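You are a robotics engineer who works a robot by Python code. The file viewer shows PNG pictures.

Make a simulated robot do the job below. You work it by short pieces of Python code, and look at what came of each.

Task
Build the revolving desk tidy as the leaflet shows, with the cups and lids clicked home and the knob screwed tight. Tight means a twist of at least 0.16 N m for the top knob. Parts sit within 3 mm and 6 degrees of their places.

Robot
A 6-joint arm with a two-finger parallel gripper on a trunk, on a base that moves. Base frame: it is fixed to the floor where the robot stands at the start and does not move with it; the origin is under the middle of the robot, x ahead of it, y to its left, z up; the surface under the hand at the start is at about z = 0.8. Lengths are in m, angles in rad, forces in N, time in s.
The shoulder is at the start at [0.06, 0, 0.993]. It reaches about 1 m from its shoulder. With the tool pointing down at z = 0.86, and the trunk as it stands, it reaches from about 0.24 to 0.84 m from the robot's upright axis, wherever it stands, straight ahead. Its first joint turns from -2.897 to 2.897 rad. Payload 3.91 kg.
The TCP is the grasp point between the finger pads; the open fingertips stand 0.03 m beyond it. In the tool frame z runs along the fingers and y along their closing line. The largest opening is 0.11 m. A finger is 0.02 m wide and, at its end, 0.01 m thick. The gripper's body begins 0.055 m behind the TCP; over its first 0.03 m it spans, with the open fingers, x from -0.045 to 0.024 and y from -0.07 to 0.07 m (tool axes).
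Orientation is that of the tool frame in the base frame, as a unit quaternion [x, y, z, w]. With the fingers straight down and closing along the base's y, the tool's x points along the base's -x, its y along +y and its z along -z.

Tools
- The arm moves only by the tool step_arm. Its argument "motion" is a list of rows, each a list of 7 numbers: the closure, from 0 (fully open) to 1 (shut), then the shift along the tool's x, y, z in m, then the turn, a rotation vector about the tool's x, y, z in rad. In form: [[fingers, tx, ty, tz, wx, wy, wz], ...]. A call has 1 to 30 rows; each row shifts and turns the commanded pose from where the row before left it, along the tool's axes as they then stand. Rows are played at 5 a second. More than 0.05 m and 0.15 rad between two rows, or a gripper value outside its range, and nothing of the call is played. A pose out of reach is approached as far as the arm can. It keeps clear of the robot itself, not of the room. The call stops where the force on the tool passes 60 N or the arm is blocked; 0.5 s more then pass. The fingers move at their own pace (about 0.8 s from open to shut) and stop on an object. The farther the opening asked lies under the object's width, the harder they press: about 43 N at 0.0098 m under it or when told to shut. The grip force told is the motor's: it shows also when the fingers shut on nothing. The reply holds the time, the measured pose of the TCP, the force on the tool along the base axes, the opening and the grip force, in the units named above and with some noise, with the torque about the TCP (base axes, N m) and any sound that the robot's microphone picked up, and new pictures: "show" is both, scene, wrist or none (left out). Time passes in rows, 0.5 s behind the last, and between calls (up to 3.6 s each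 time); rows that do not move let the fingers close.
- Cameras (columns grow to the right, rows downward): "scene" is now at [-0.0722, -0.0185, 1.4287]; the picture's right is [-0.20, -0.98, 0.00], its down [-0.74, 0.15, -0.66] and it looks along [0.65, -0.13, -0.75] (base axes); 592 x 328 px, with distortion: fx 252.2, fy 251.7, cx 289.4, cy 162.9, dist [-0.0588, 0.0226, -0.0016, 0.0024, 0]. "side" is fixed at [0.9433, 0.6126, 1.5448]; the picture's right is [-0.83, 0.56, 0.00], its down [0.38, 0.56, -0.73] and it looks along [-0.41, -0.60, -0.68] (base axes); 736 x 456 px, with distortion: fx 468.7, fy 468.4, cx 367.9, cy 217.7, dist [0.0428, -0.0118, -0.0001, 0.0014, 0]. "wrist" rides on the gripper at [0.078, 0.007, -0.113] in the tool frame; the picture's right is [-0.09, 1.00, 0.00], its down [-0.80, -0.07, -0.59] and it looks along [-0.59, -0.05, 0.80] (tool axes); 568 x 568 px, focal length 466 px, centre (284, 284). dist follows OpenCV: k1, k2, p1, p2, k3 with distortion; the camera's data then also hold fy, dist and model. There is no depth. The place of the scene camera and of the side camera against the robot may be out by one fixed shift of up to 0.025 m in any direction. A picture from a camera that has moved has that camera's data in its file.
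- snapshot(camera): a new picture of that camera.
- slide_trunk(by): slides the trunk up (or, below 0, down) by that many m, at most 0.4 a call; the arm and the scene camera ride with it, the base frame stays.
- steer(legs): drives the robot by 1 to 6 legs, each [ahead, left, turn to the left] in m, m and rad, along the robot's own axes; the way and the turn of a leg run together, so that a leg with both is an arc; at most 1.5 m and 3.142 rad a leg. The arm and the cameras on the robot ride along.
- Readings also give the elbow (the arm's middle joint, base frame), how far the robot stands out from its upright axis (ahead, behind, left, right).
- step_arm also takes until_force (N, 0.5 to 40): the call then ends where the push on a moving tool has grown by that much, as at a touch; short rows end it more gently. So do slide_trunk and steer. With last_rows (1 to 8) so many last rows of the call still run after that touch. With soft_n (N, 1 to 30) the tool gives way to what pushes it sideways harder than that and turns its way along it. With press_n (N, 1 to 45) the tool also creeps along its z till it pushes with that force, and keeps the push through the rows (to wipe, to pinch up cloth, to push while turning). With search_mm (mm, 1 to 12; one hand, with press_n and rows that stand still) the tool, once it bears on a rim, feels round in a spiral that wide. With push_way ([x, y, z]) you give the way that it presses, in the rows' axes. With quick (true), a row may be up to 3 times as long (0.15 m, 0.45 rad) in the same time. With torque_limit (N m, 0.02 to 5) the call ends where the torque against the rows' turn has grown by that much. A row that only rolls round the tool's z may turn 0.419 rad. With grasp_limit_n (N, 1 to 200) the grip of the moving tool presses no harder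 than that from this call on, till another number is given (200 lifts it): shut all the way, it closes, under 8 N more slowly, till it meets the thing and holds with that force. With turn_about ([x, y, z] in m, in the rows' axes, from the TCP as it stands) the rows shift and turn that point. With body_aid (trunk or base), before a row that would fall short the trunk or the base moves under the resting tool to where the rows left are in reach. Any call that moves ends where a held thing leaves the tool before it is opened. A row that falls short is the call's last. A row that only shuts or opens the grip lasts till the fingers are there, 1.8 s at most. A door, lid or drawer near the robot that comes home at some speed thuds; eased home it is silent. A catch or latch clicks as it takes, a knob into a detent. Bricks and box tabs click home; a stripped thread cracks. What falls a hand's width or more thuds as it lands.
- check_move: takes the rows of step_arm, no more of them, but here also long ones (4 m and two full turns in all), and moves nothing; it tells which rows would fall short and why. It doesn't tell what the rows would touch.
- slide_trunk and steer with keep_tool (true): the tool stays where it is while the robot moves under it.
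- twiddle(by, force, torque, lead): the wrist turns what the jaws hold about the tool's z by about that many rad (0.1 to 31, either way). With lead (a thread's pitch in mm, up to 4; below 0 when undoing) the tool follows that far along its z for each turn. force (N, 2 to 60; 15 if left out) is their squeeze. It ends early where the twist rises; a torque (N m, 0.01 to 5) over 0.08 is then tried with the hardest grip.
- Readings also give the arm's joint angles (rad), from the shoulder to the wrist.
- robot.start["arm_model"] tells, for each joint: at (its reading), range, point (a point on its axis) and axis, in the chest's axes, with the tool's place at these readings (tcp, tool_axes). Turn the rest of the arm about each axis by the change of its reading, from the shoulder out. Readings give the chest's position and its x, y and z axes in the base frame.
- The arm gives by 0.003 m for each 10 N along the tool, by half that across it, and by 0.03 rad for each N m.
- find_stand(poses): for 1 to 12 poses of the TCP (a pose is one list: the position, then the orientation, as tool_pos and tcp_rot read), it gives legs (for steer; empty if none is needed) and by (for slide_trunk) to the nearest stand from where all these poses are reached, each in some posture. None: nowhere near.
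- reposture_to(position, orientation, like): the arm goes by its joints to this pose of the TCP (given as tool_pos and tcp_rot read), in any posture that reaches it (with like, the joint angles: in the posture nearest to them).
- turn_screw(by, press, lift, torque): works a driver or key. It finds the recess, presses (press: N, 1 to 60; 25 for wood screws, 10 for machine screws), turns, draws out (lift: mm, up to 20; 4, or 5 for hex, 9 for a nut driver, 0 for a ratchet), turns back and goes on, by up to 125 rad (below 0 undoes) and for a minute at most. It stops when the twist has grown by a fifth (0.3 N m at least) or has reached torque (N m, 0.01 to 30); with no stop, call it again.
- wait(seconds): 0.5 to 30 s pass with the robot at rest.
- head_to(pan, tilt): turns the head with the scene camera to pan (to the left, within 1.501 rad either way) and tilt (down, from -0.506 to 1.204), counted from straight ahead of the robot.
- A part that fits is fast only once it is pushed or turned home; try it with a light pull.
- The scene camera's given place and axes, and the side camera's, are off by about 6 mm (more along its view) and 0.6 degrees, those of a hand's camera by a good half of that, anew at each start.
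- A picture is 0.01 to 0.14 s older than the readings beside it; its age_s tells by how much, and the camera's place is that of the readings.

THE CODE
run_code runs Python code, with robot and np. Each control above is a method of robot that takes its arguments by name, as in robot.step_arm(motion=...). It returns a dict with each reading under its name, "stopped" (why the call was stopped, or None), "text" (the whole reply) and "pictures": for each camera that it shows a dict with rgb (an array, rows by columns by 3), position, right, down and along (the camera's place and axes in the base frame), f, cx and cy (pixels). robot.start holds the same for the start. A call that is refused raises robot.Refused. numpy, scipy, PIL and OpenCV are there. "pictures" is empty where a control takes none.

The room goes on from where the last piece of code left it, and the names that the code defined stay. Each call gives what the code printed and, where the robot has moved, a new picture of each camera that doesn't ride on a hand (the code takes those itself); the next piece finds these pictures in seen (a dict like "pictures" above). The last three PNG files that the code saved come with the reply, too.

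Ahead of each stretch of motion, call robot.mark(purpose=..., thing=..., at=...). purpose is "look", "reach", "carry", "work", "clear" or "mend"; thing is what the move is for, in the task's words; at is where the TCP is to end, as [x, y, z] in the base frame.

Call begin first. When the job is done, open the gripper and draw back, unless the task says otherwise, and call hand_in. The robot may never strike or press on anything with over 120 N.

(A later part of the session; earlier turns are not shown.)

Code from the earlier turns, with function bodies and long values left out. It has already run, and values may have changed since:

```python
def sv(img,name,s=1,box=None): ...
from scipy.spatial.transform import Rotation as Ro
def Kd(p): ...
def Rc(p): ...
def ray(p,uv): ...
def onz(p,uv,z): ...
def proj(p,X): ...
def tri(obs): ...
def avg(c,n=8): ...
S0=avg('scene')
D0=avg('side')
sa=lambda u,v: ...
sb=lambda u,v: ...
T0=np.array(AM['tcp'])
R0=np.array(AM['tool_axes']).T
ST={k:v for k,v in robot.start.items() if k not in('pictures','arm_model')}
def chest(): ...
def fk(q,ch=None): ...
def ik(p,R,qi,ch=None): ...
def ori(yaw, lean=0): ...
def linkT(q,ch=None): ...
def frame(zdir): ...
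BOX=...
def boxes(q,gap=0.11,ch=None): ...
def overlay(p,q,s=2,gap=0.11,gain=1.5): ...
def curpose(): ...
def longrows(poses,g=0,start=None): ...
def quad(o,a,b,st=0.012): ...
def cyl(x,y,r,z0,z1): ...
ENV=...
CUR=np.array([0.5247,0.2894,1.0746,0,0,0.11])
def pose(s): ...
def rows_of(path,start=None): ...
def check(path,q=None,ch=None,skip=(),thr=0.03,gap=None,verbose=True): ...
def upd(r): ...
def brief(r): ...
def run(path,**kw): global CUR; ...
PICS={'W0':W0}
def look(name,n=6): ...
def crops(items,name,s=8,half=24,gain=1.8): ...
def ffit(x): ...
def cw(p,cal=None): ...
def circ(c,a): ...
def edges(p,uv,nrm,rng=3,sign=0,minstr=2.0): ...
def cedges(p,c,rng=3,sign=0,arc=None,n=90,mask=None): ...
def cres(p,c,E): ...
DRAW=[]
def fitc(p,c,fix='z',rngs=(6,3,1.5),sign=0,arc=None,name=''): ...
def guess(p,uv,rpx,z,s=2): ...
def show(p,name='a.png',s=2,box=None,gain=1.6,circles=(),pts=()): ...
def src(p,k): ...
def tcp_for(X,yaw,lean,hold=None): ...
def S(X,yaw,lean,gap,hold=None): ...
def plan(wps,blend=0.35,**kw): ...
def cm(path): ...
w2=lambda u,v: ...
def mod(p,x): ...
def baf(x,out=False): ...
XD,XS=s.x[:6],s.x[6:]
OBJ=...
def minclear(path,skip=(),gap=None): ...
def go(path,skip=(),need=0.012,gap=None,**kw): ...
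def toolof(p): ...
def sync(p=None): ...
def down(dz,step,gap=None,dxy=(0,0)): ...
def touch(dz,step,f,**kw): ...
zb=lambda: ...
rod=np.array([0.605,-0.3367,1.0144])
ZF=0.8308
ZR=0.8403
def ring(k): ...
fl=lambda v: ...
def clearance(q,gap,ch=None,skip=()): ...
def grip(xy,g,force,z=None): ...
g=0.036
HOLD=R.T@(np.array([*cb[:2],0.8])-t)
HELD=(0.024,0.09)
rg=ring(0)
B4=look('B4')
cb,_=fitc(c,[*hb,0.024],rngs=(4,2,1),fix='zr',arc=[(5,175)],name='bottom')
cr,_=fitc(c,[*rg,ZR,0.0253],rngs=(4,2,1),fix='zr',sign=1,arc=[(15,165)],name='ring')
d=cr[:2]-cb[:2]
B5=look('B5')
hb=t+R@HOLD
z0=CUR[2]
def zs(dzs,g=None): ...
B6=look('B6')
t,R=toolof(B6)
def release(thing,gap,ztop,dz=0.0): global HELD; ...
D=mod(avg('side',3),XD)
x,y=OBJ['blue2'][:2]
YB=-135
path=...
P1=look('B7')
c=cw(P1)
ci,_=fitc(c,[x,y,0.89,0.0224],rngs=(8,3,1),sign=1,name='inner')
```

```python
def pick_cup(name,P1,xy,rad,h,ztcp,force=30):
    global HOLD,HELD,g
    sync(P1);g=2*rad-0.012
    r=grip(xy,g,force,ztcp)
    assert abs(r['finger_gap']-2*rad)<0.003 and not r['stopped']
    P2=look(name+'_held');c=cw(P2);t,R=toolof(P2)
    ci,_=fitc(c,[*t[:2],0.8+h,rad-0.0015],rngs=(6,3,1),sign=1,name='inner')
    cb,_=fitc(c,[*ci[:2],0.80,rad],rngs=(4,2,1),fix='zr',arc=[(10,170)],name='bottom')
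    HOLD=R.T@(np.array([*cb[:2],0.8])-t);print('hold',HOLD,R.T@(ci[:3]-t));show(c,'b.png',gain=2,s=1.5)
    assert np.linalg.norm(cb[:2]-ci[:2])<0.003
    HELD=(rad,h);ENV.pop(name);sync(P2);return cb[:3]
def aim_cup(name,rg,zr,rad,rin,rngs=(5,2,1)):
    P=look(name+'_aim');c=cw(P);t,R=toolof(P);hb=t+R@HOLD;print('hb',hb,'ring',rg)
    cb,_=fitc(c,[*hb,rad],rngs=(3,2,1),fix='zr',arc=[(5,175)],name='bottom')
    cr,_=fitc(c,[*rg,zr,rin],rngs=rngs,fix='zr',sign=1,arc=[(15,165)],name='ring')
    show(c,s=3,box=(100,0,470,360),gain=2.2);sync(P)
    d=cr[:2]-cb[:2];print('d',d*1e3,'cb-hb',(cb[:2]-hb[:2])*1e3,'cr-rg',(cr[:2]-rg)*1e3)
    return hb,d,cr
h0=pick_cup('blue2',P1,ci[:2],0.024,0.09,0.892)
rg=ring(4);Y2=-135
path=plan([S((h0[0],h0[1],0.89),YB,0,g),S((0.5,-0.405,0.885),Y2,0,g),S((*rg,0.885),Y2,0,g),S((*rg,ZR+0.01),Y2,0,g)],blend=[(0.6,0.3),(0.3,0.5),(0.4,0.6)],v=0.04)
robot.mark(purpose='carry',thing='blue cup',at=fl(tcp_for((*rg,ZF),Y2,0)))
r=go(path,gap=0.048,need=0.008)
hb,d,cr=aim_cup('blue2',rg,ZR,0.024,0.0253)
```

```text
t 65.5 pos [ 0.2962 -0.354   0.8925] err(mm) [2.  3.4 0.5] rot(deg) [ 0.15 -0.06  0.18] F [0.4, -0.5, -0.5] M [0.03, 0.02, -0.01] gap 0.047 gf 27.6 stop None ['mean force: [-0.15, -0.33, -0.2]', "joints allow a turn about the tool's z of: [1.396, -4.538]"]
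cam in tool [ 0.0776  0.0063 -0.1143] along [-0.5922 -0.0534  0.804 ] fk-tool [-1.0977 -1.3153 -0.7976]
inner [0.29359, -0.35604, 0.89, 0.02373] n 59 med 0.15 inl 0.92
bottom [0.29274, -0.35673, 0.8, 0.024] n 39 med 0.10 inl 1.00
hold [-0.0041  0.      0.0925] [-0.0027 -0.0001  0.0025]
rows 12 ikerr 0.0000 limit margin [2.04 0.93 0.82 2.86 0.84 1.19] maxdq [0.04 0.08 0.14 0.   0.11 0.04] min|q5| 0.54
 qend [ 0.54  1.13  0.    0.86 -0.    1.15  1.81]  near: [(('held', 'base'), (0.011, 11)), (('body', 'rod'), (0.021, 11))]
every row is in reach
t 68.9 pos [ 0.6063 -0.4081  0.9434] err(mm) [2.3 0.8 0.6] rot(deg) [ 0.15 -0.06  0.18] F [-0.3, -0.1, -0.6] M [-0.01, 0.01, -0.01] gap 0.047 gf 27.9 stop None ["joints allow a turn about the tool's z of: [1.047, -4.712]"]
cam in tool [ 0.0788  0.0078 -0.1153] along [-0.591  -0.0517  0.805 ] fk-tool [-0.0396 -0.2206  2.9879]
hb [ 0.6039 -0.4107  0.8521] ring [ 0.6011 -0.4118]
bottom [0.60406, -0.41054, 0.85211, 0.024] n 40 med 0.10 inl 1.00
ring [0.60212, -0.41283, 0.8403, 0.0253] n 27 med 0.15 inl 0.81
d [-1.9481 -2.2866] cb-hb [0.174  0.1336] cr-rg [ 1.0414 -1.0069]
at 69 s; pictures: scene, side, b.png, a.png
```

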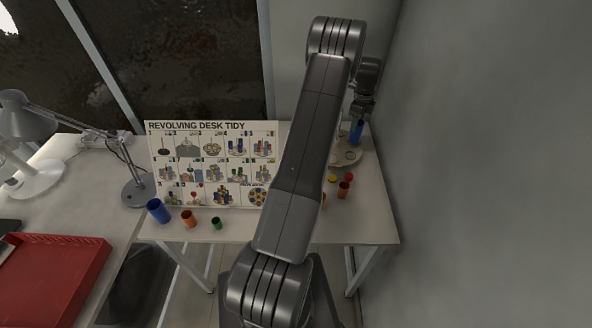

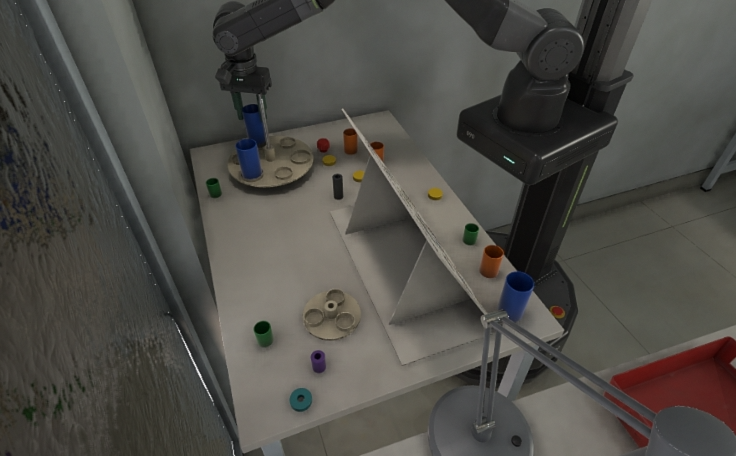

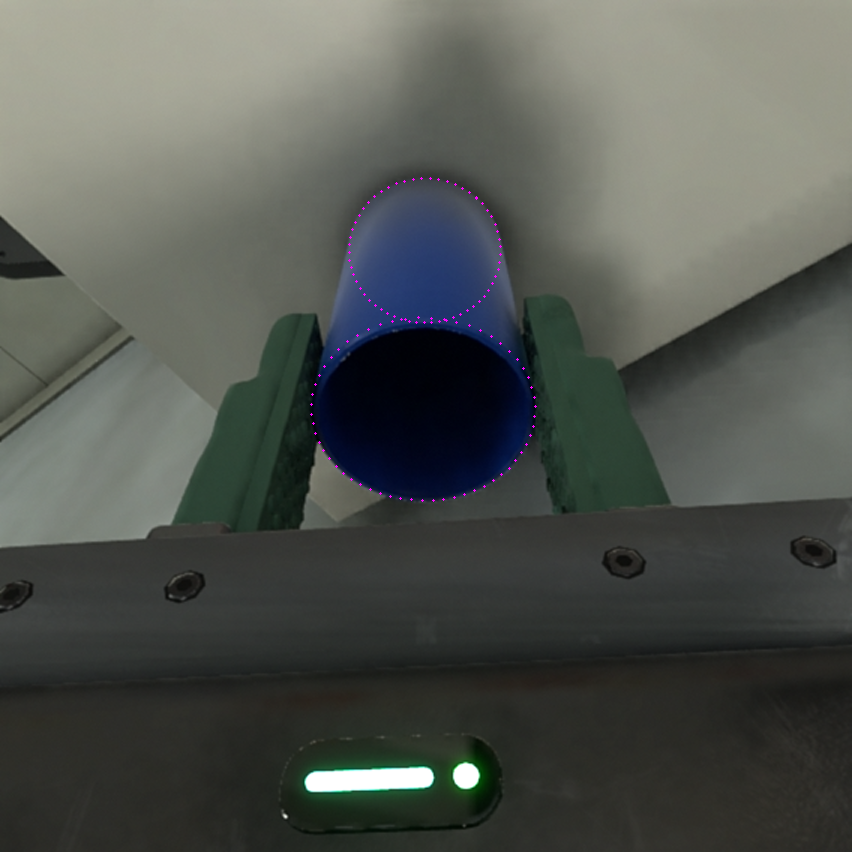

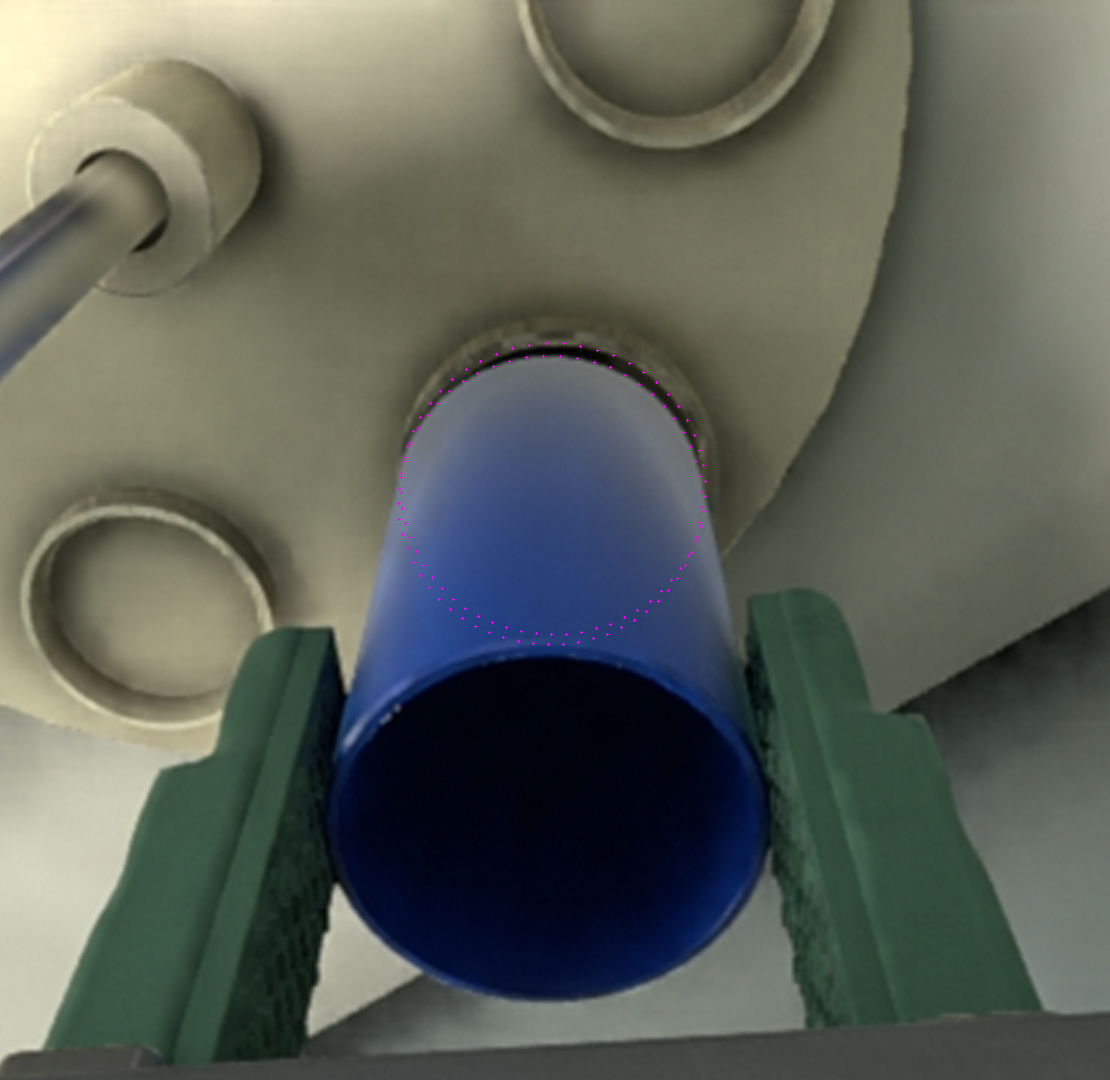

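```python
off=np.zeros(3)
seq=[('W1','cam'),('W2','cam'),('W3','cam'),('W4','tool'),('W6','tool'),('W8','a'),('W9','a'),('W10','a'),('W11','a'),('T1','a'),('T2','a'),('T3','a'),('T4','a'),('T5',None),('B1','a'),('B2','a'),('B3','a'),('B4','a'),('B5','a'),('B6',None),('B7','a'),('blue2_held','a'),('blue2_aim','a')]
for n,k in seq:
    p=PICS[n];t,R=toolof(p);cmd=p['cur'][:3]-off
    st=p['st'];f0=fk(np.array(st['joint angles']),(np.array([0,0,st['chest position'][2]]),np.eye(3)))[0]
    print('%-11s'%n,'err',((t-cmd)*1e3).round(1),'fk-nochest err',((f0-cmd)*1e3).round(1),'chest',np.round(np.array(st['chest position'][:2])*1e3,1),'rot',np.degrees(Ro.from_matrix(R@pose(p['cur'])[1].T).as_rotvec()).round(2))
    if k: off+=(t if k=='a' else src(p,k)[0])-p['cur'][:3]
OFF=off.copy()
```

```text
W1          err [-1.  -3.2  1.3] fk-nochest err [-1.2 -2.9  1.7] chest [-0.2 -1.2] rot [-0.08  0.07 -0.  ]
W2          err [-2.6 -3.8  1.5] fk-nochest err [-3.6 -3.8  1.4] chest [ 0.  -1.6] rot [-0.01 -0.09  0.06]
W3          err [-0.  -2.   7.5] fk-nochest err [-0.7 -1.6  8.2] chest [ 0.  -1.6] rot [ 0.02 -0.22  0.08]
W4          err [-1.1 -2.   8.3] fk-nochest err [-2.  -2.1  8.2] chest [-0.1 -1.6] rot [ 0.08 -0.21  0.13]
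W6          err [-2.2 -1.3  5.8] fk-nochest err [-4.4 -0.7  6.2] chest [ 1.7 -0.9] rot [0.09 0.03 0.12]
W8          err [-1.4 -2.5  5.5] fk-nochest err [-4.1 -1.6  5.9] chest [ 1.8 -0.9] rot [0.39 0.05 0.17]
W9          err [-1.4 -2.5  6.5] fk-nochest err [-3.1 -2.6  7.7] chest [ 1.7 -0.6] rot [0.42 0.08 0.27]
W10         err [-0.7 -3.1  9. ] fk-nochest err [-3.1 -3.4  9.5] chest [ 1.8 -0.6] rot [0.37 0.03 0.24]
W11         err [-1.9 -3.3  8.8] fk-nochest err [-2.9 -2.   9.2] chest [ 2.  -1.1] rot [ 0.17 -0.13  0.17]
T1          err [-1.5 -3.3  8.4] fk-nochest err [-4.5 -2.2  8.4] chest [ 1.8 -1.2] rot [ 0.06  0.14 -0.05]
T2          err [-1.9 -2.1  8.2] fk-nochest err [-4.6 -1.8  7.8] chest [ 1.9 -1.2] rot [ 0.12 -0.04  0.06]
T3          err [-1.5 -2.8 10.5] fk-nochest err [-3.6 -2.3 11.2] chest [ 2.4 -1. ] rot [0.1  0.22 0.15]
T4          err [-2.2 -2.8 10.4] fk-nochest err [-3.8 -2.9 11.2] chest [ 2.4 -1.2] rot [-0.01 -0.16  0.24]
T5          err [-4.3 -1.6 10.6] fk-nochest err [-6.4 -1.  10.1] chest [ 2.2 -1.2] rot [ 0.09 -0.09  0.24]
B1          err [-1.2 -2.4 10.3] fk-nochest err [-3.2 -2.8 10.7] chest [0.9 0.1] rot [ 0.08 -0.29  0.08]
B2          err [-2.2 -3.7  8.2] fk-nochest err [-3.3 -2.9  9.3] chest [ 1.1 -0.2] rot [0.02 0.13 0.25]
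B3          err [-1.5 -3.9  9.1] fk-nochest err [-3.3 -3.4 10. ] chest [ 1.1 -0.1] rot [ 0.04 -0.25  0.27]
B4          err [-2.7 -3.6 10.3] fk-nochest err [-5.6 -3.3 12. ] chest [ 2.7 -0.2] rot [ 0.16  0.13 -0.02]
B5          err [-1.8 -3.3 10.3] fk-nochest err [-4.4 -2.1 12.2] chest [ 2.7 -0.2] rot [0.02 0.15 0.08]
B6          err [-2.7 -3.8 10. ] fk-nochest err [-5.5 -4.  12.1] chest [ 2.2 -1. ] rot [ 0.34 -0.18 -0.06]
B7          err [-5.1 -6.2  9.6] fk-nochest err [-5.9 -5.4  9.3] chest [ 0.6 -1.9] rot [0.05 0.15 0.19]
blue2_held  err [-3.8 -2.9 10.2] fk-nochest err [-4.7 -2.4 10. ] chest [ 0.6 -1.9] rot [ 0.25 -0.03  0.19]
blue2_aim   err [-1.1 -2.2 12. ] fk-nochest err [-3.9 -1.7 15.3] chest [ 2.7 -0.9] rot [ 0.23 -0.1   0.18]
at 69 s; pictures: none, as the robot has not moved
```

```python
MEAN=np.array([-0.0021,-0.0028])
def sync(p,k=0.4):
    t=toolof(p)[0];cmd=CUR[:2]-OFF[:2]+MEAN
    new=cmd+k*(t[:2]-cmd);OFF[:2]+=new-CUR[:2];CUR[:2]=new;CUR[2]+=0.5*(t[2]-CUR[2])
    print('  landing err',((t[:2]-cmd)*1e3).round(1))
def press_home(thing,P,d,depth,f=7,pull=0.003):
    t=toolof(P)[0];dxy=t[:2]+d-CUR[:2]
    robot.mark(purpose='work',thing=thing,at=fl([*(t[:2]+d),t[2]-depth]))
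    r=touch(CUR[2]-(t[2]-depth)+0.008,0.003,f,dxy=dxy)
    Q=look('pressed',2);CUR[2]=toolof(Q)[0][2];print('bottom z',zb())
    snap='snap' in r['text'] or 'click' in r['text']
    if snap and pull:
        r=run(zs([pull]*4))
    return snap
P=PICS['blue2_aim'];sync(P)
ok=press_home('blue cup',P,d,hb[2]-ZF)
P=look('x',3);show(cw(P),s=3,box=(100,0,470,360),gain=2.2)
```

```text
landing err [1.  0.6]
t 71.3 pos [ 0.6041 -0.4117  0.9244] err(mm) [-0.6 -1.3  9.1] rot(deg) [ 0.51 -0.04  0.28] F [-0.4, 2.3, 1.2] M [0.18, -0.01, 0.03] gap 0.047 gf 27.6 stop stopped in row 10: the force on the tool changed by as much as was asked; the commanded pose now lies on the row's line, as far along as the tool got ["joints allow a turn about the tool's z of: [1.222, -4.712]", 'heard: snap', "stopped in row 10: the force on the tool changed by as much as was asked; the commanded pose now lies on the row's line, as far along as the tool got"]
cam in tool [ 0.0794  0.0069 -0.1143] along [-0.5915 -0.0532  0.8046] fk-tool [-0.0846  0.5725  0.9731]
bottom z 0.832340171990931
t 72.2 pos [ 0.6044 -0.4103  0.9238] err(mm) [-0.3  0.1 -4.1] rot(deg) [0.   0.   0.28] F [0.6, 2.5, -4.1] M [-0.08, 0.01, -0.01] gap 0.047 gf 27.6 stop None ['mean force: [-0.33, 3.11, -4.16]', "joints allow a turn about the tool's z of: [1.222, -4.712]"]
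cam in tool [ 0.0778  0.008  -0.1154] along [-0.5929 -0.0534  0.8034] fk-tool [-0.13   -1.5509  2.8978]
at 72 s; pictures: scene, side, a.png
```

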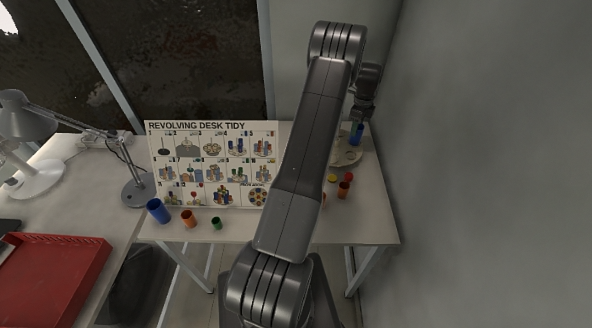

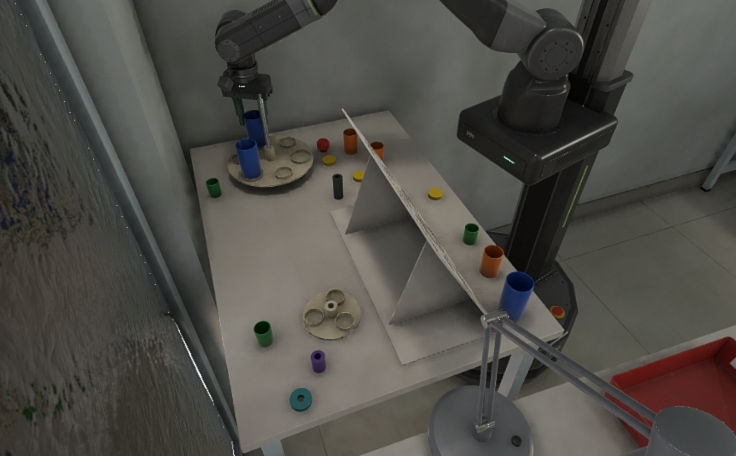

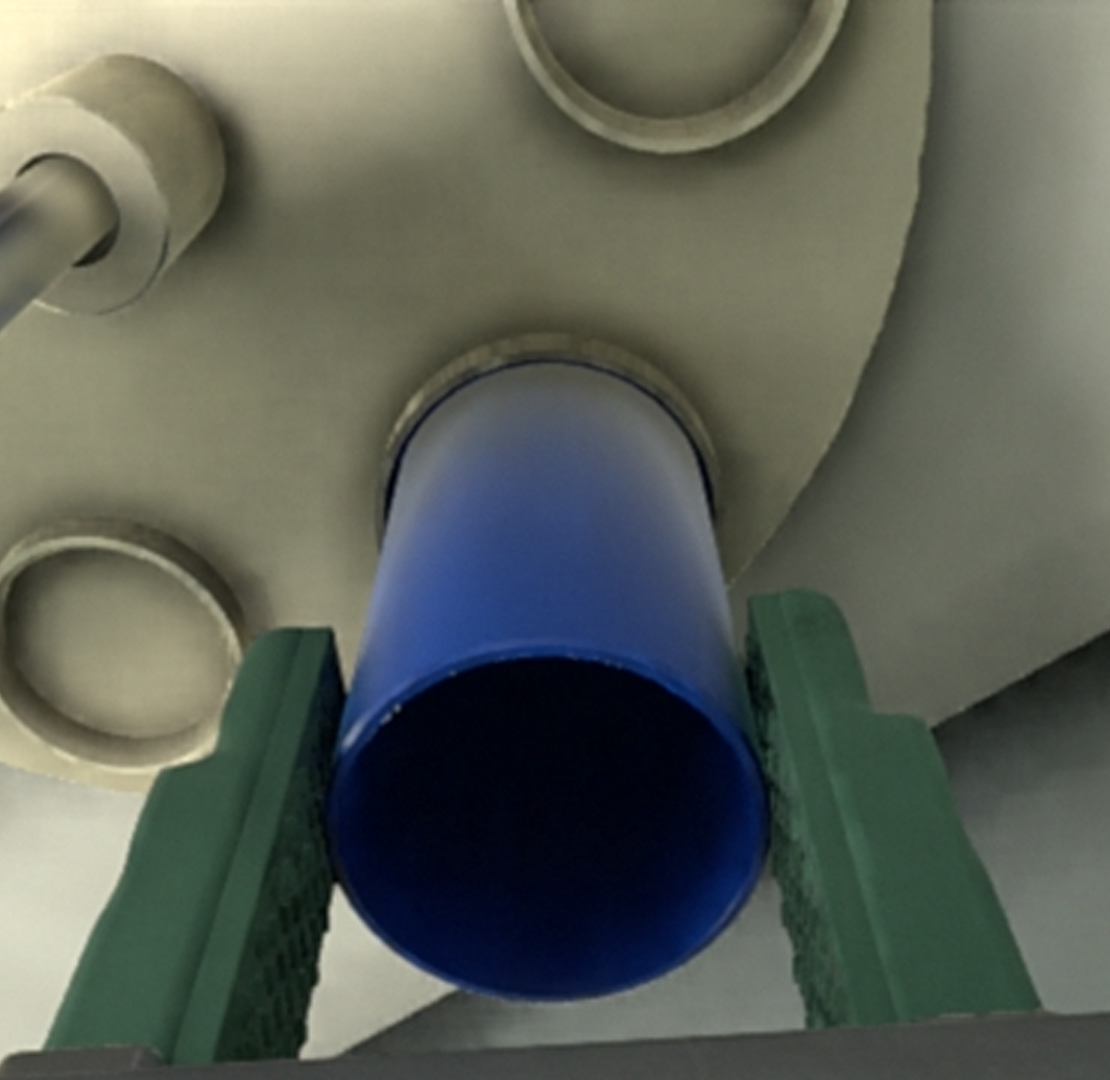

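```python
print('lamp head',tri([(mod(S0,XS),(12,88)),(mod(D0,XD),(700,435))]))
r=release('blue cup',0.064,0.975,dz=-0.003)
ENV['cC']=cyl(*ring(4),0.0245,0.83,0.922)
def sideview(name='b.png',extra=()):
    D=mod(avg('side',3),XD)
    show(D,name,s=3,box=(180,70,570,430),circles=[[*OBJ[k][:2],0.8+OBJ[k][3],OBJ[k][2]] for k in OBJ if k in ENV]+list(extra),pts=[rod]);return D
x,y=OBJ['blue3'][:2];YB=-65
path=plan([(CUR[0]-0.005,CUR[1],1.06,-135,0,0.064),(0.36,-0.22,1.06,-115,0,0.066),(0.37,0.1,1.04,-80,0,0.066),(x,y,1.0,YB,0,0.066),(x,y,0.925,YB,0,0.066)],blend=[(0.7,0.25),(0.45,0.45),0.45,(0.3,0.7)])
robot.mark(purpose='reach',thing='blue cup',at=[x,y,0.892])
r=go(path,need=0.008)
P1=look('B8');c=cw(P1)
ci,_=fitc(c,[x,y,0.89,0.0224],rngs=(8,3,1),sign=1,name='inner');print(toolof(P1)[0])
show(c)
D=sideview(extra=[[*ring(k),ZR,(0.026,0.021)[k%2]] for k in range(6)])
```

```text
lamp head (array([0.6266, 0.6066, 1.1043]), array([0.0294, 0.0294]))
t 74.1 pos [ 0.6054 -0.4105  0.9744] err(mm) [ 0.7 -0.1 -0.6] rot(deg) [0.06 0.15 0.28] F [-0.7, 0.8, 0.0] M [0.02, -0.02, 0.01] gap 0.0641 gf 0.1 stop None ["joints allow a turn about the tool's z of: [1.047, -4.712]"]
rows 24 ikerr 0.0000 limit margin [2.01 0.99 0.6  2.86 0.73 1.  ] maxdq [0.14 0.1  0.17 0.   0.07 0.06] min|q5| 0.71
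 qend [-0.86  0.85  0.    1.58 -0.    0.71  1.99]  near: [(('f1', 'blue3'), (0.009, 23)), (('f2', 'blue3'), (0.009, 23))]
every row is in reach
t 80.1 pos [0.4295 0.3259 0.9227] err(mm) [-1.5  1.9 -2.3] rot(deg) [ 0.12  0.19 -0.09] F [0.7, 0.1, -0.3] M [0.02, -0.02, 0.03] gap 0.0641 gf 0.1 stop None ["joints allow a turn about the tool's z of: [0.873, -4.887]"]
cam in tool [ 0.0786  0.0071 -0.1129] along [-0.592  -0.0515  0.8043] fk-tool [-0.7793 -1.7257 -0.1021]
inner [0.43075, 0.32401, 0.89, 0.02286] n 55 med 0.24 inl 0.85
[0.4292 0.3256 0.9225]
at 80 s; pictures: scene, side, a.png, b.png
```

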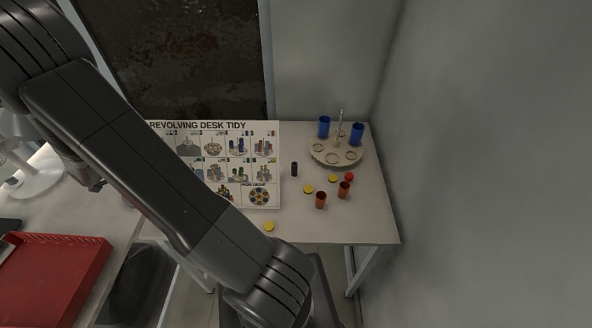

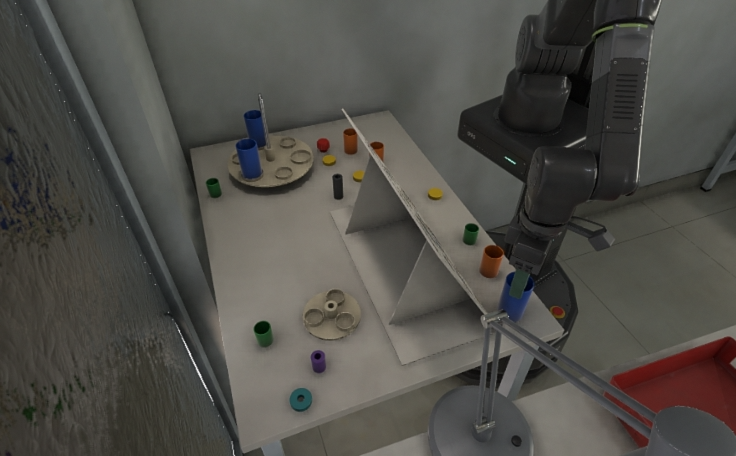

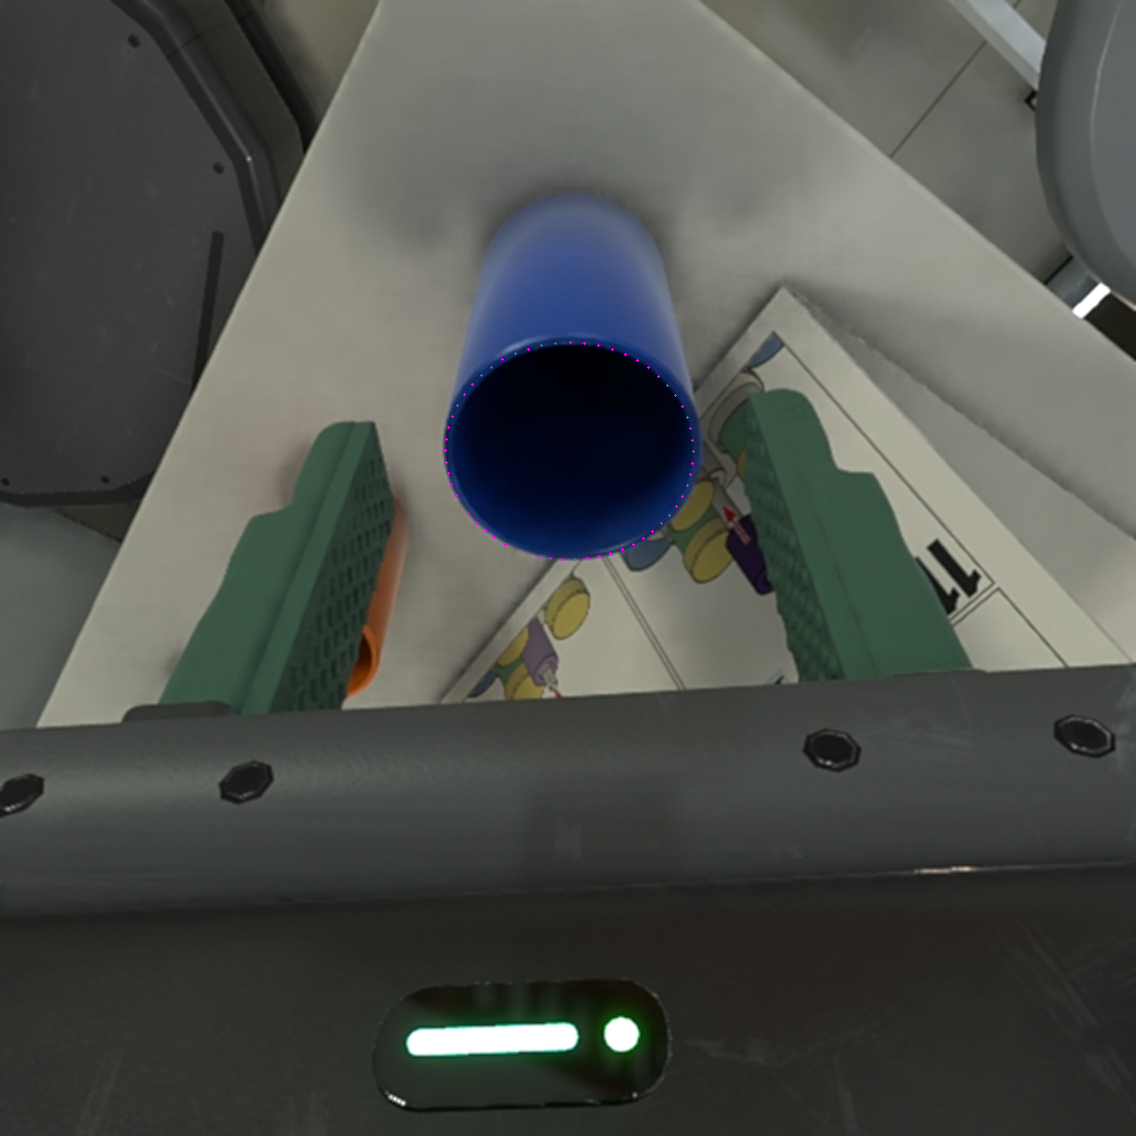

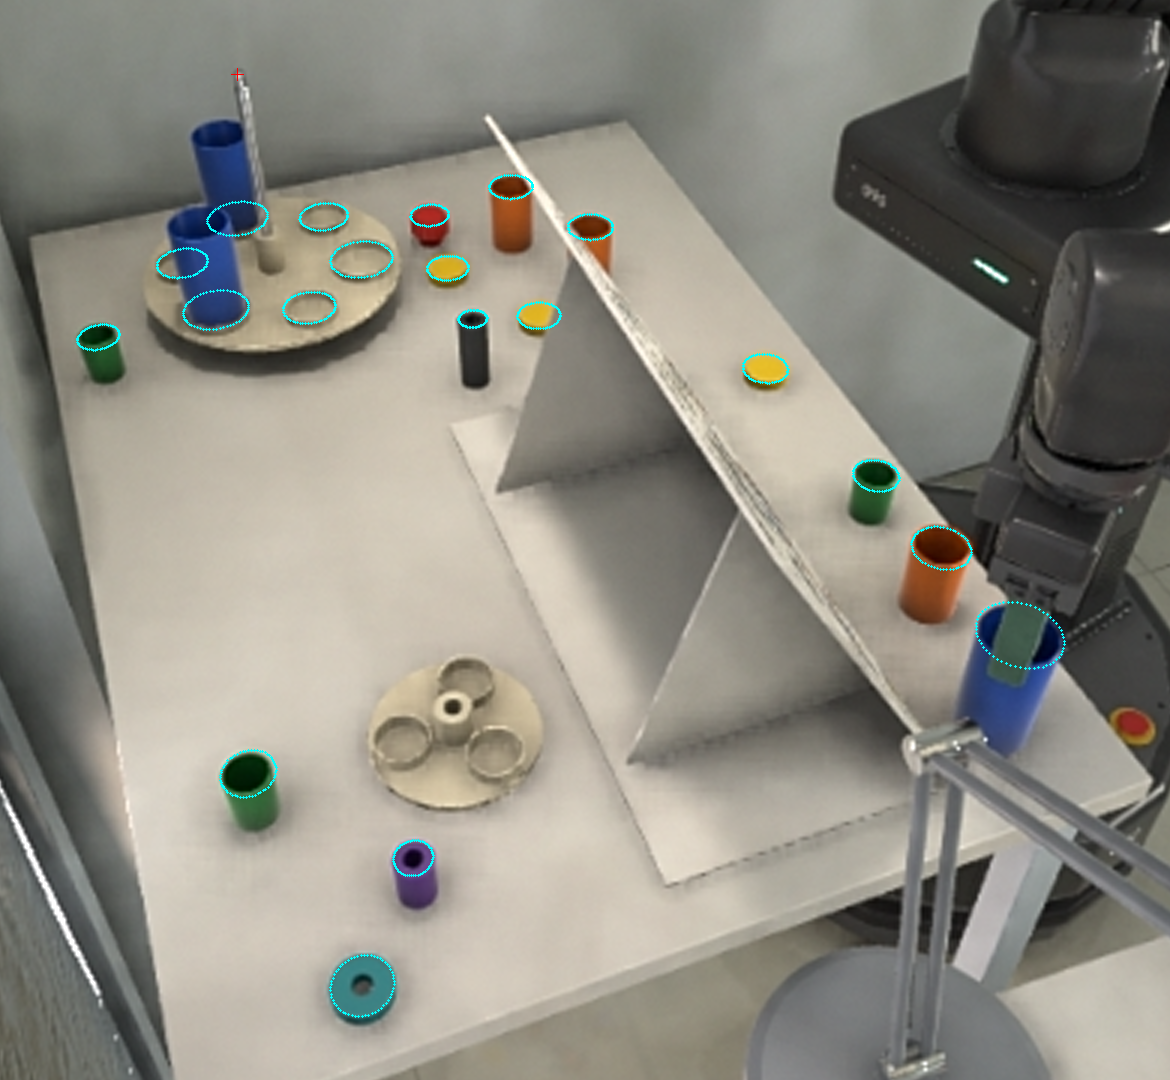

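```python
h0=pick_cup('blue3',P1,ci[:2],0.024,0.09,0.892)
TA=27.8;rg=ring(2);Y2=-65
path=plan([S((h0[0]-0.005,h0[1],0.92),YB,0,g),S((0.37,0.12,0.925),YB,0,g),S((0.35,-0.2,0.92),Y2,0,g),S((*rg,0.90),Y2,0,g),S((*rg,ZR+0.01),Y2,0,g)],blend=[(0.5,0.25),0.45,(0.4,0.5),(0.3,0.7)])
robot.mark(purpose='carry',thing='blue cup',at=fl(tcp_for((*rg,ZF),Y2,0)))
r=go(path,gap=0.048,need=0.008)
hb,d,cr=aim_cup('blue3',rg,ZR,0.024,0.0253)
```

```text
landing err [-1.4  1.8]
t 82.9 pos [0.4314 0.3233 0.8919] err(mm) [ 0.6 -0.7 -0.1] rot(deg) [-0.28 -0.23 -0.09] F [0.1, 0.2, 0.1] M [0.03, -0.01, 0.0] gap 0.0473 gf 26.0 stop None ['mean force: [0.04, -0.11, -0.36]', "joints allow a turn about the tool's z of: [1.047, -4.887]"]
cam in tool [ 0.0776  0.0074 -0.1139] along [-0.5918 -0.052   0.8044] fk-tool [-1.0865 -0.7299  1.0328]
inner [0.43091, 0.32382, 0.89, 0.02292] n 53 med 0.15 inl 0.94
bottom [0.43141, 0.32388, 0.8, 0.024] n 39 med 0.25 inl 0.90
hold [0.0011 0.0005 0.0922] [0.0009 0.     0.0022]
  landing err [-0.  -0.3]
rows 21 ikerr 0.0000 limit margin [2.01 1.14 0.56 2.86 1.06 1.02] maxdq [0.15 0.09 0.14 0.   0.09 0.15] min|q5| 0.67
 qend [0.44 0.92 0.   1.33 0.   0.89 0.69]  near: [(('held', 'base'), (0.011, 20)), (('held', 'leaf'), (0.023, 0)), (('plug', 'rod'), (0.023, 20))]
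every row is in reach
t 88.3 pos [ 0.5432 -0.2977  0.9433] err(mm) [ 2.5 -0.3  0.8] rot(deg) [-0.16 -0.04 -0.19] F [0.3, 0.5, -0.1] M [0.0, -0.01, 0.0] gap 0.0473 gf 25.9 stop None ["joints allow a turn about the tool's z of: [2.269, -3.665]"]
cam in tool [ 0.0788  0.0062 -0.1148] along [-0.5933 -0.0504  0.8034] fk-tool [-0.3639 -1.6372 -0.6409]
hb [ 0.5429 -0.2971  0.8513] ring [ 0.5406 -0.2962]
bottom [0.54281, -0.29687, 0.85131, 0.024] n 38 med 0.09 inl 1.00
ring [0.53908, -0.2969, 0.8403, 0.0253] n 33 med 0.09 inl 0.97
  landing err [ 2.2 -0.8]
d [-3.7312 -0.0245] cb-hb [-0.0479  0.1994] cr-rg [-1.5347 -0.7287]
at 88 s; pictures: scene, side, b.png, a.png
```

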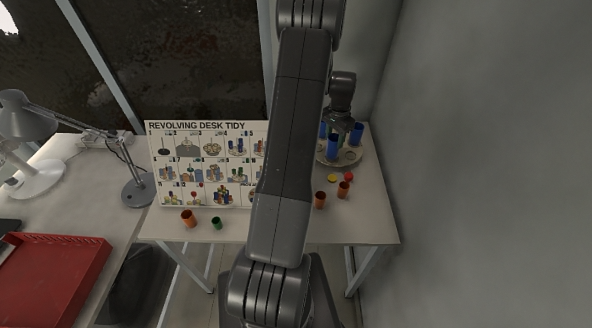

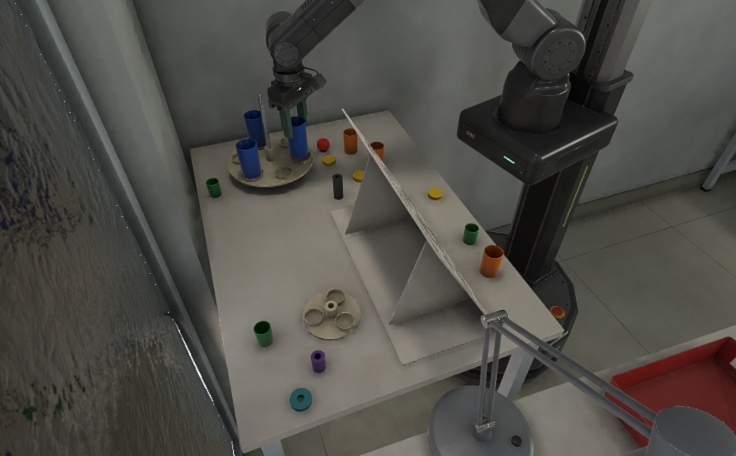

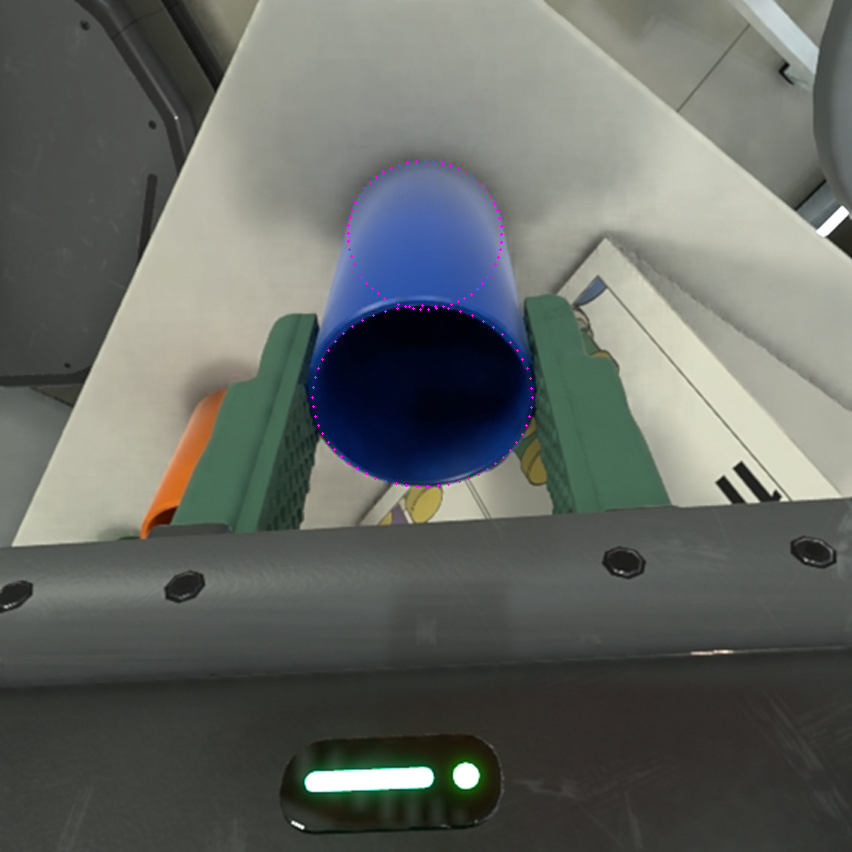

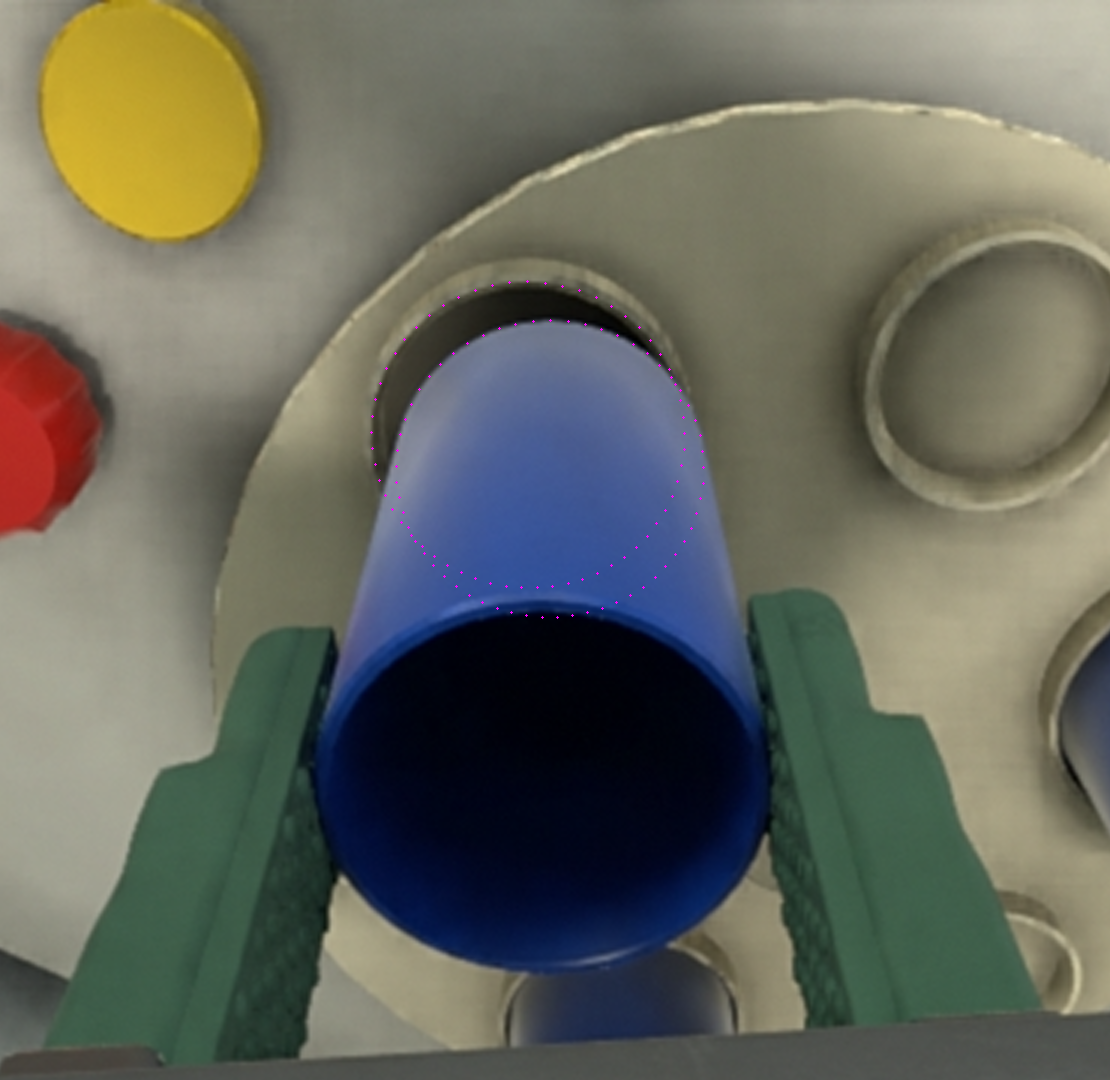

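```python
ok=press_home('blue cup',PICS['blue3_aim'],d,hb[2]-ZF)
assert ok and ST['mean force'][2]<-1.2
P=look('x',3);c=cw(P)
a1,_=fitc(c,[*ring(1),ZR,0.0204],rngs=(4,2,1),sign=1,name='ring1');t,R=toolof(P);print(t+R@HOLD);DRAW.clear()
r=release('blue cup',0.062,0.975,dz=-0.003)
TA=28.5
ENV['cA']=cyl(*ring(2),0.0245,0.83,0.922)
for k,yws in ((5,(-55,-62,-70,5,10)),(1,(-65,-80)),(3,(0,-15,-110,-118))):
    for yw in yws: print(k,yw,end=' ');check([(*ring(k),0.895,yw,0,0.05)],thr=0.035)
```

```text
t 90.8 pos [ 0.54   -0.2971  0.9237] err(mm) [0.9 1.  8.7] rot(deg) [-0.22 -0.13 -0.19] F [1.4, 0.1, 2.7] M [-0.02, 0.01, -0.02] gap 0.0473 gf 26.1 stop stopped in row 10: the force on the tool changed by as much as was asked; the commanded pose now lies on the row's line, as far along as the tool got ["joints allow a turn about the tool's z of: [2.269, -3.665]", 'heard: snap', "stopped in row 10: the force on the tool changed by as much as was asked; the commanded pose now lies on the row's line, as far along as the tool got"]
cam in tool [ 0.0772  0.0054 -0.1131] along [-0.5914 -0.053   0.8047] fk-tool [-0.4195 -2.1123 -0.6742]
bottom z 0.8311475283907062
t 91.6 pos [ 0.54   -0.2973  0.9242] err(mm) [ 0.9  0.8 -2.2] rot(deg) [-0.1   0.06 -0.19] F [3.9, -2.6, -5.2] M [0.06, 0.09, -0.02] gap 0.0473 gf 25.8 stop None ['mean force: [3.46, -2.31, -4.42]', "joints allow a turn about the tool's z of: [2.269, -3.665]"]
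cam in tool [ 0.0778  0.0062 -0.1142] along [-0.592  -0.0519  0.8042] fk-tool [-0.3436 -0.5682  0.1262]
ring1 [0.60698, -0.26017, 0.8403, 0.02028] n 73 med 0.17 inl 0.97
[ 0.5395 -0.2965  0.8322]
t 93.3 pos [ 0.5397 -0.2972  0.9751] err(mm) [0.6 0.9 0.1] rot(deg) [-0.1   0.06 -0.19] F [-0.7, -0.6, -0.2] M [0.01, -0.01, 0.03] gap 0.0623 gf 0.1 stop None ["joints allow a turn about the tool's z of: [2.269, -3.665]"]
5 -55 rows 1 ikerr 0.0000 limit margin [2.4  0.78 0.65 2.86 0.83 2.5 ] maxdq 0 min|q5| 1.18
 qend [ 0.46  1.28  0.    0.68 -0.    1.18  0.5 ]  near: [(('cam', 'rod'), (0.013, 0)), (('f2', 'cC'), (0.013, 0)), (('f1', 'base'), (0.025, 0)), (('f1', 'cB'), (0.025, 0)), (('f2', 'base'), (0.025, 0)), (('body', 'cC'), (0.031, 0)), (('wrist', 'rod'), (0.032, 0)), (('body', 'cB'), (0.032, 0))]
5 -62 rows 1 ikerr 0.0000 limit margin [2.4  0.78 0.65 2.86 0.83 2.38] maxdq 0 min|q5| 1.18
 qend [ 0.46  1.28  0.    0.68 -0.    1.18  0.62]  near: [(('f2', 'cC'), (0.013, 0)), (('cam', 'rod'), (0.021, 0)), (('f1', 'base'), (0.025, 0)), (('f2', 'base'), (0.025, 0)), (('f1', 'cB'), (0.03, 0)), (('body', 'cC'), (0.031, 0)), (('wrist', 'rod'), (0.032, 0)), (('body', 'rod'), (0.034, 0)), (('body', 'cB'), (0.034, 0))]
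5 -70 rows 1 ikerr 0.0000 limit margin [2.4  0.78 0.65 2.86 0.83 2.24] maxdq 0 min|q5| 1.18
 qend [ 0.46  1.28  0.    0.68 -0.    1.18  0.76]  near: [(('f2', 'cC'), (0.013, 0)), (('f1', 'base'), (0.025, 0)), (('f2', 'base'), (0.025, 0)), (('body', 'rod'), (0.028, 0)), (('cam', 'rod'), (0.03, 0)), (('body', 'cC'), (0.031, 0)), (('wrist', 'rod'), (0.032, 0)), (('f1', 'cB'), (0.034, 0))]
5 5 rows 1 ikerr 0.0000 limit margin [2.4  0.78 0.65 2.86 0.83 2.45] maxdq 0 min|q5| 1.18
 qend [ 0.46  1.28  0.    0.68 -0.    1.18 -0.55]  near: [(('f1', 'cB'), (0.01, 0)), (('cam', 'rod'), (0.014, 0)), (('f1', 'base'), (0.025, 0)), (('f2', 'base'), (0.025, 0)), (('body', 'rod'), (0.029, 0)), (('body', 'cB'), (0.031, 0)), (('wrist', 'rod'), (0.032, 0))]
5 10 rows 1 ikerr 0.0000 limit margin [2.4  0.78 0.65 2.86 0.83 2.37] maxdq 0 min|q5| 1.18
 qend [ 0.46  1.28  0.    0.68 -0.    1.18 -0.63]  near: [(('f1', 'cB'), (0.01, 0)), (('cam', 'rod'), (0.019, 0)), (('body', 'rod'), (0.025, 0)), (('f1', 'base'), (0.025, 0)), (('f2', 'base'), (0.025, 0)), (('body', 'cB'), (0.031, 0)), (('wrist', 'rod'), (0.032, 0))]
1 -65 rows 1 ikerr 0.0000 limit margin [2.53 1.   1.15 2.86 1.11 2.2 ] maxdq 0 min|q5| 0.89
 qend [ 0.34  1.06  0.    1.18 -0.    0.89  0.8 ]  near: [(('f2', 'cA'), (0.012, 0)), (('plug', 'rod'), (0.021, 0)), (('f1', 'base'), (0.025, 0)), (('f2', 'base'), (0.025, 0)), (('wrist', 'rod'), (0.027, 0)), (('f1', 'cB'), (0.03, 0)), (('body', 'cA'), (0.031, 0)), (('plug', 'cB'), (0.033, 0)), (('body', 'cB'), (0.034, 0))]
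1 -80 rows 1 ikerr 0.0000 limit margin [2.53 1.   1.15 2.86 1.11 1.94] maxdq 0 min|q5| 0.89
 qend [ 0.34  1.06  0.    1.18 -0.    0.89  1.06]  near: [(('f2', 'cA'), (0.011, 0)), (('f1', 'cB'), (0.021, 0)), (('plug', 'rod'), (0.023, 0)), (('f1', 'base'), (0.025, 0)), (('f2', 'base'), (0.025, 0)), (('wrist', 'rod'), (0.027, 0)), (('body', 'cB'), (0.031, 0)), (('body', 'cA'), (0.031, 0))]
3 0 rows 1 ikerr 0.0000 limit margin [2.31 1.   1.15 2.86 1.11 2.45] maxdq 0 min|q5| 0.89
 qend [ 0.55  1.06  0.    1.18 -0.    0.89 -0.55]  near: [(('f1', 'cA'), (0.012, 0)), (('plug', 'rod'), (0.021, 0)), (('wrist', 'rod'), (0.025, 0)), (('f1', 'base'), (0.025, 0)), (('f2', 'base'), (0.025, 0)), (('f2', 'cC'), (0.028, 0)), (('body', 'cA'), (0.031, 0)), (('body', 'cC'), (0.033, 0)), (('plug', 'cC'), (0.033, 0))]
3 -15 rows 1 ikerr 0.0000 limit margin [2.31 1.   1.15 2.86 1.11 2.71] maxdq 0 min|q5| 0.89
 qend [ 0.55  1.06  0.    1.18 -0.    0.89 -0.29]  near: [(('f1', 'cA'), (0.011, 0)), (('body', 'rod'), (0.024, 0)), (('wrist', 'rod'), (0.025, 0)), (('f1', 'base'), (0.025, 0)), (('f2', 'base'), (0.025, 0)), (('plug', 'rod'), (0.028, 0)), (('body', 'cA'), (0.031, 0)), (('plug', 'cC'), (0.033, 0))]
3 -110 rows 1 ikerr 0.0000 limit margin [2.31 0.99 1.15 2.86 1.11 1.63] maxdq 0 min|q5| 0.89
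 qend [ 0.55  1.06  0.    1.18 -0.    0.89  1.37]  near: [(('f1', 'cC'), (0.01, 0)), (('cam', 'rod'), (0.02, 0)), (('wrist', 'rod'), (0.025, 0)), (('f1', 'base'), (0.025, 0)), (('f2', 'base'), (0.025, 0)), (('body', 'rod'), (0.026, 0)), (('body', 'cC'), (0.031, 0))]
3 -118 rows 1 ikerr 0.0000 limit margin [2.31 0.99 1.15 2.86 1.11 1.49] maxdq 0 min|q5| 0.89
 qend [ 0.55  1.06  0.    1.18 -0.    0.89  1.51]  near: [(('cam', 'rod'), (0.011, 0)), (('f1', 'cC'), (0.011, 0)), (('wrist', 'rod'), (0.025, 0)), (('f1', 'base'), (0.025, 0)), (('f2', 'base'), (0.025, 0)), (('body', 'cC'), (0.031, 0)), (('body', 'rod'), (0.032, 0)), (('f2', 'cA'), (0.033, 0))]
at 93 s; pictures: scene, side
```

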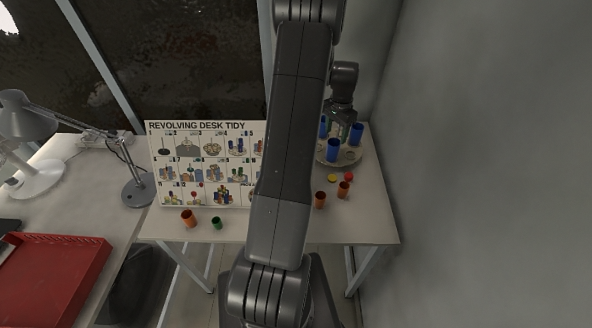

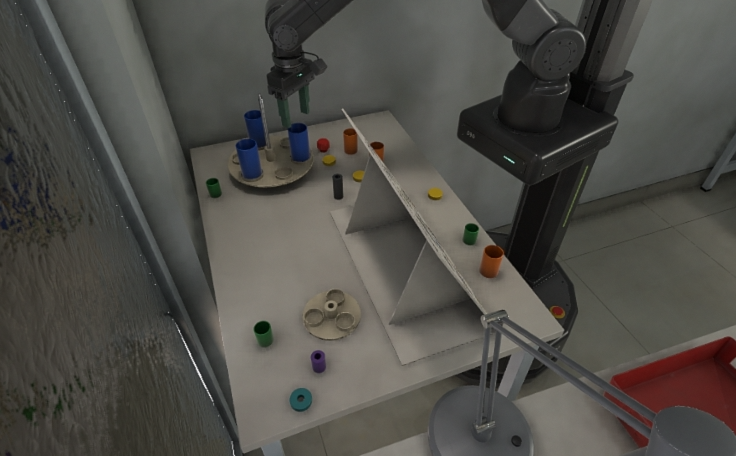

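```python
def boxes(q,gap=0.11,ch=None):
    L=linkT(q,ch);out=[]
    B=BOX+[('f1',6,T0,R0,(-0.01,gap/2,-0.058),(0.01,gap/2+0.011,0.0305)),('f2',6,T0,R0,(-0.01,-gap/2-0.011,-0.058),(0.01,-gap/2,0.0305)),
           ('F1',6,T0,R0,(-0.01,gap/2+0.01,-0.058),(0.01,gap/2+0.018,0.012)),('F2',6,T0,R0,(-0.01,-gap/2-0.018,-0.058),(0.01,-gap/2-0.01,0.012))]
    for n,l,o,A,lo,hi in B:
        R,t=L[l];out.append((n,R@o+t,R@A,np.array(lo),np.array(hi)))
    return out
x,y=OBJ['or2'][:2];YB=-25
path=plan([(CUR[0]-0.01,CUR[1],0.995,-65,0,0.06),(x,y,0.975,YB,0,0.056),(x,y,0.895,YB,0,0.056)],blend=[(0.9,0.3),(0.4,0.7)])
robot.mark(purpose='reach',thing='orange cup',at=[x,y,0.865])
r=go(path,need=0.008)
P1=look('O1');c=cw(P1)
ci,_=fitc(c,[x,y,0.86,0.0174],rngs=(8,3,1),sign=1,name='inner');print(toolof(P1)[0])
show(c,s=1.5)
```

```text
rows 9 ikerr 0.0000 limit margin [2.29 1.21 0.91 2.86 1.05 2.33] maxdq [0.02 0.06 0.07 0.   0.11 0.15] min|q5| 0.55
 qend [ 0.57  0.85  0.    1.74 -0.    0.55 -0.13]  near: [(('f1', 'or2'), (0.01, 8)), (('f2', 'or2'), (0.01, 8)), (('F1', 'or2'), (0.03, 8)), (('F2', 'or2'), (0.03, 8))]
every row is in reach
t 95.5 pos [ 0.3905 -0.2915  0.8936] err(mm) [-1.5 -0.5 -1.4] rot(deg) [ 0.22 -0.05  0.04] F [0.5, -0.2, 0.8] M [0.02, -0.01, 0.0] gap 0.0563 gf 0.1 stop None ["joints allow a turn about the tool's z of: [3.142, -2.793]"]
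cam in tool [ 0.0782  0.0064 -0.114 ] along [-0.5928 -0.0532  0.8036] fk-tool [-0.7376  0.0815 -0.6704]
inner [0.39135, -0.29117, 0.86, 0.01777] n 61 med 0.29 inl 0.87
[ 0.3902 -0.2917  0.8936]
at 96 s; pictures: scene, side, a.png
```

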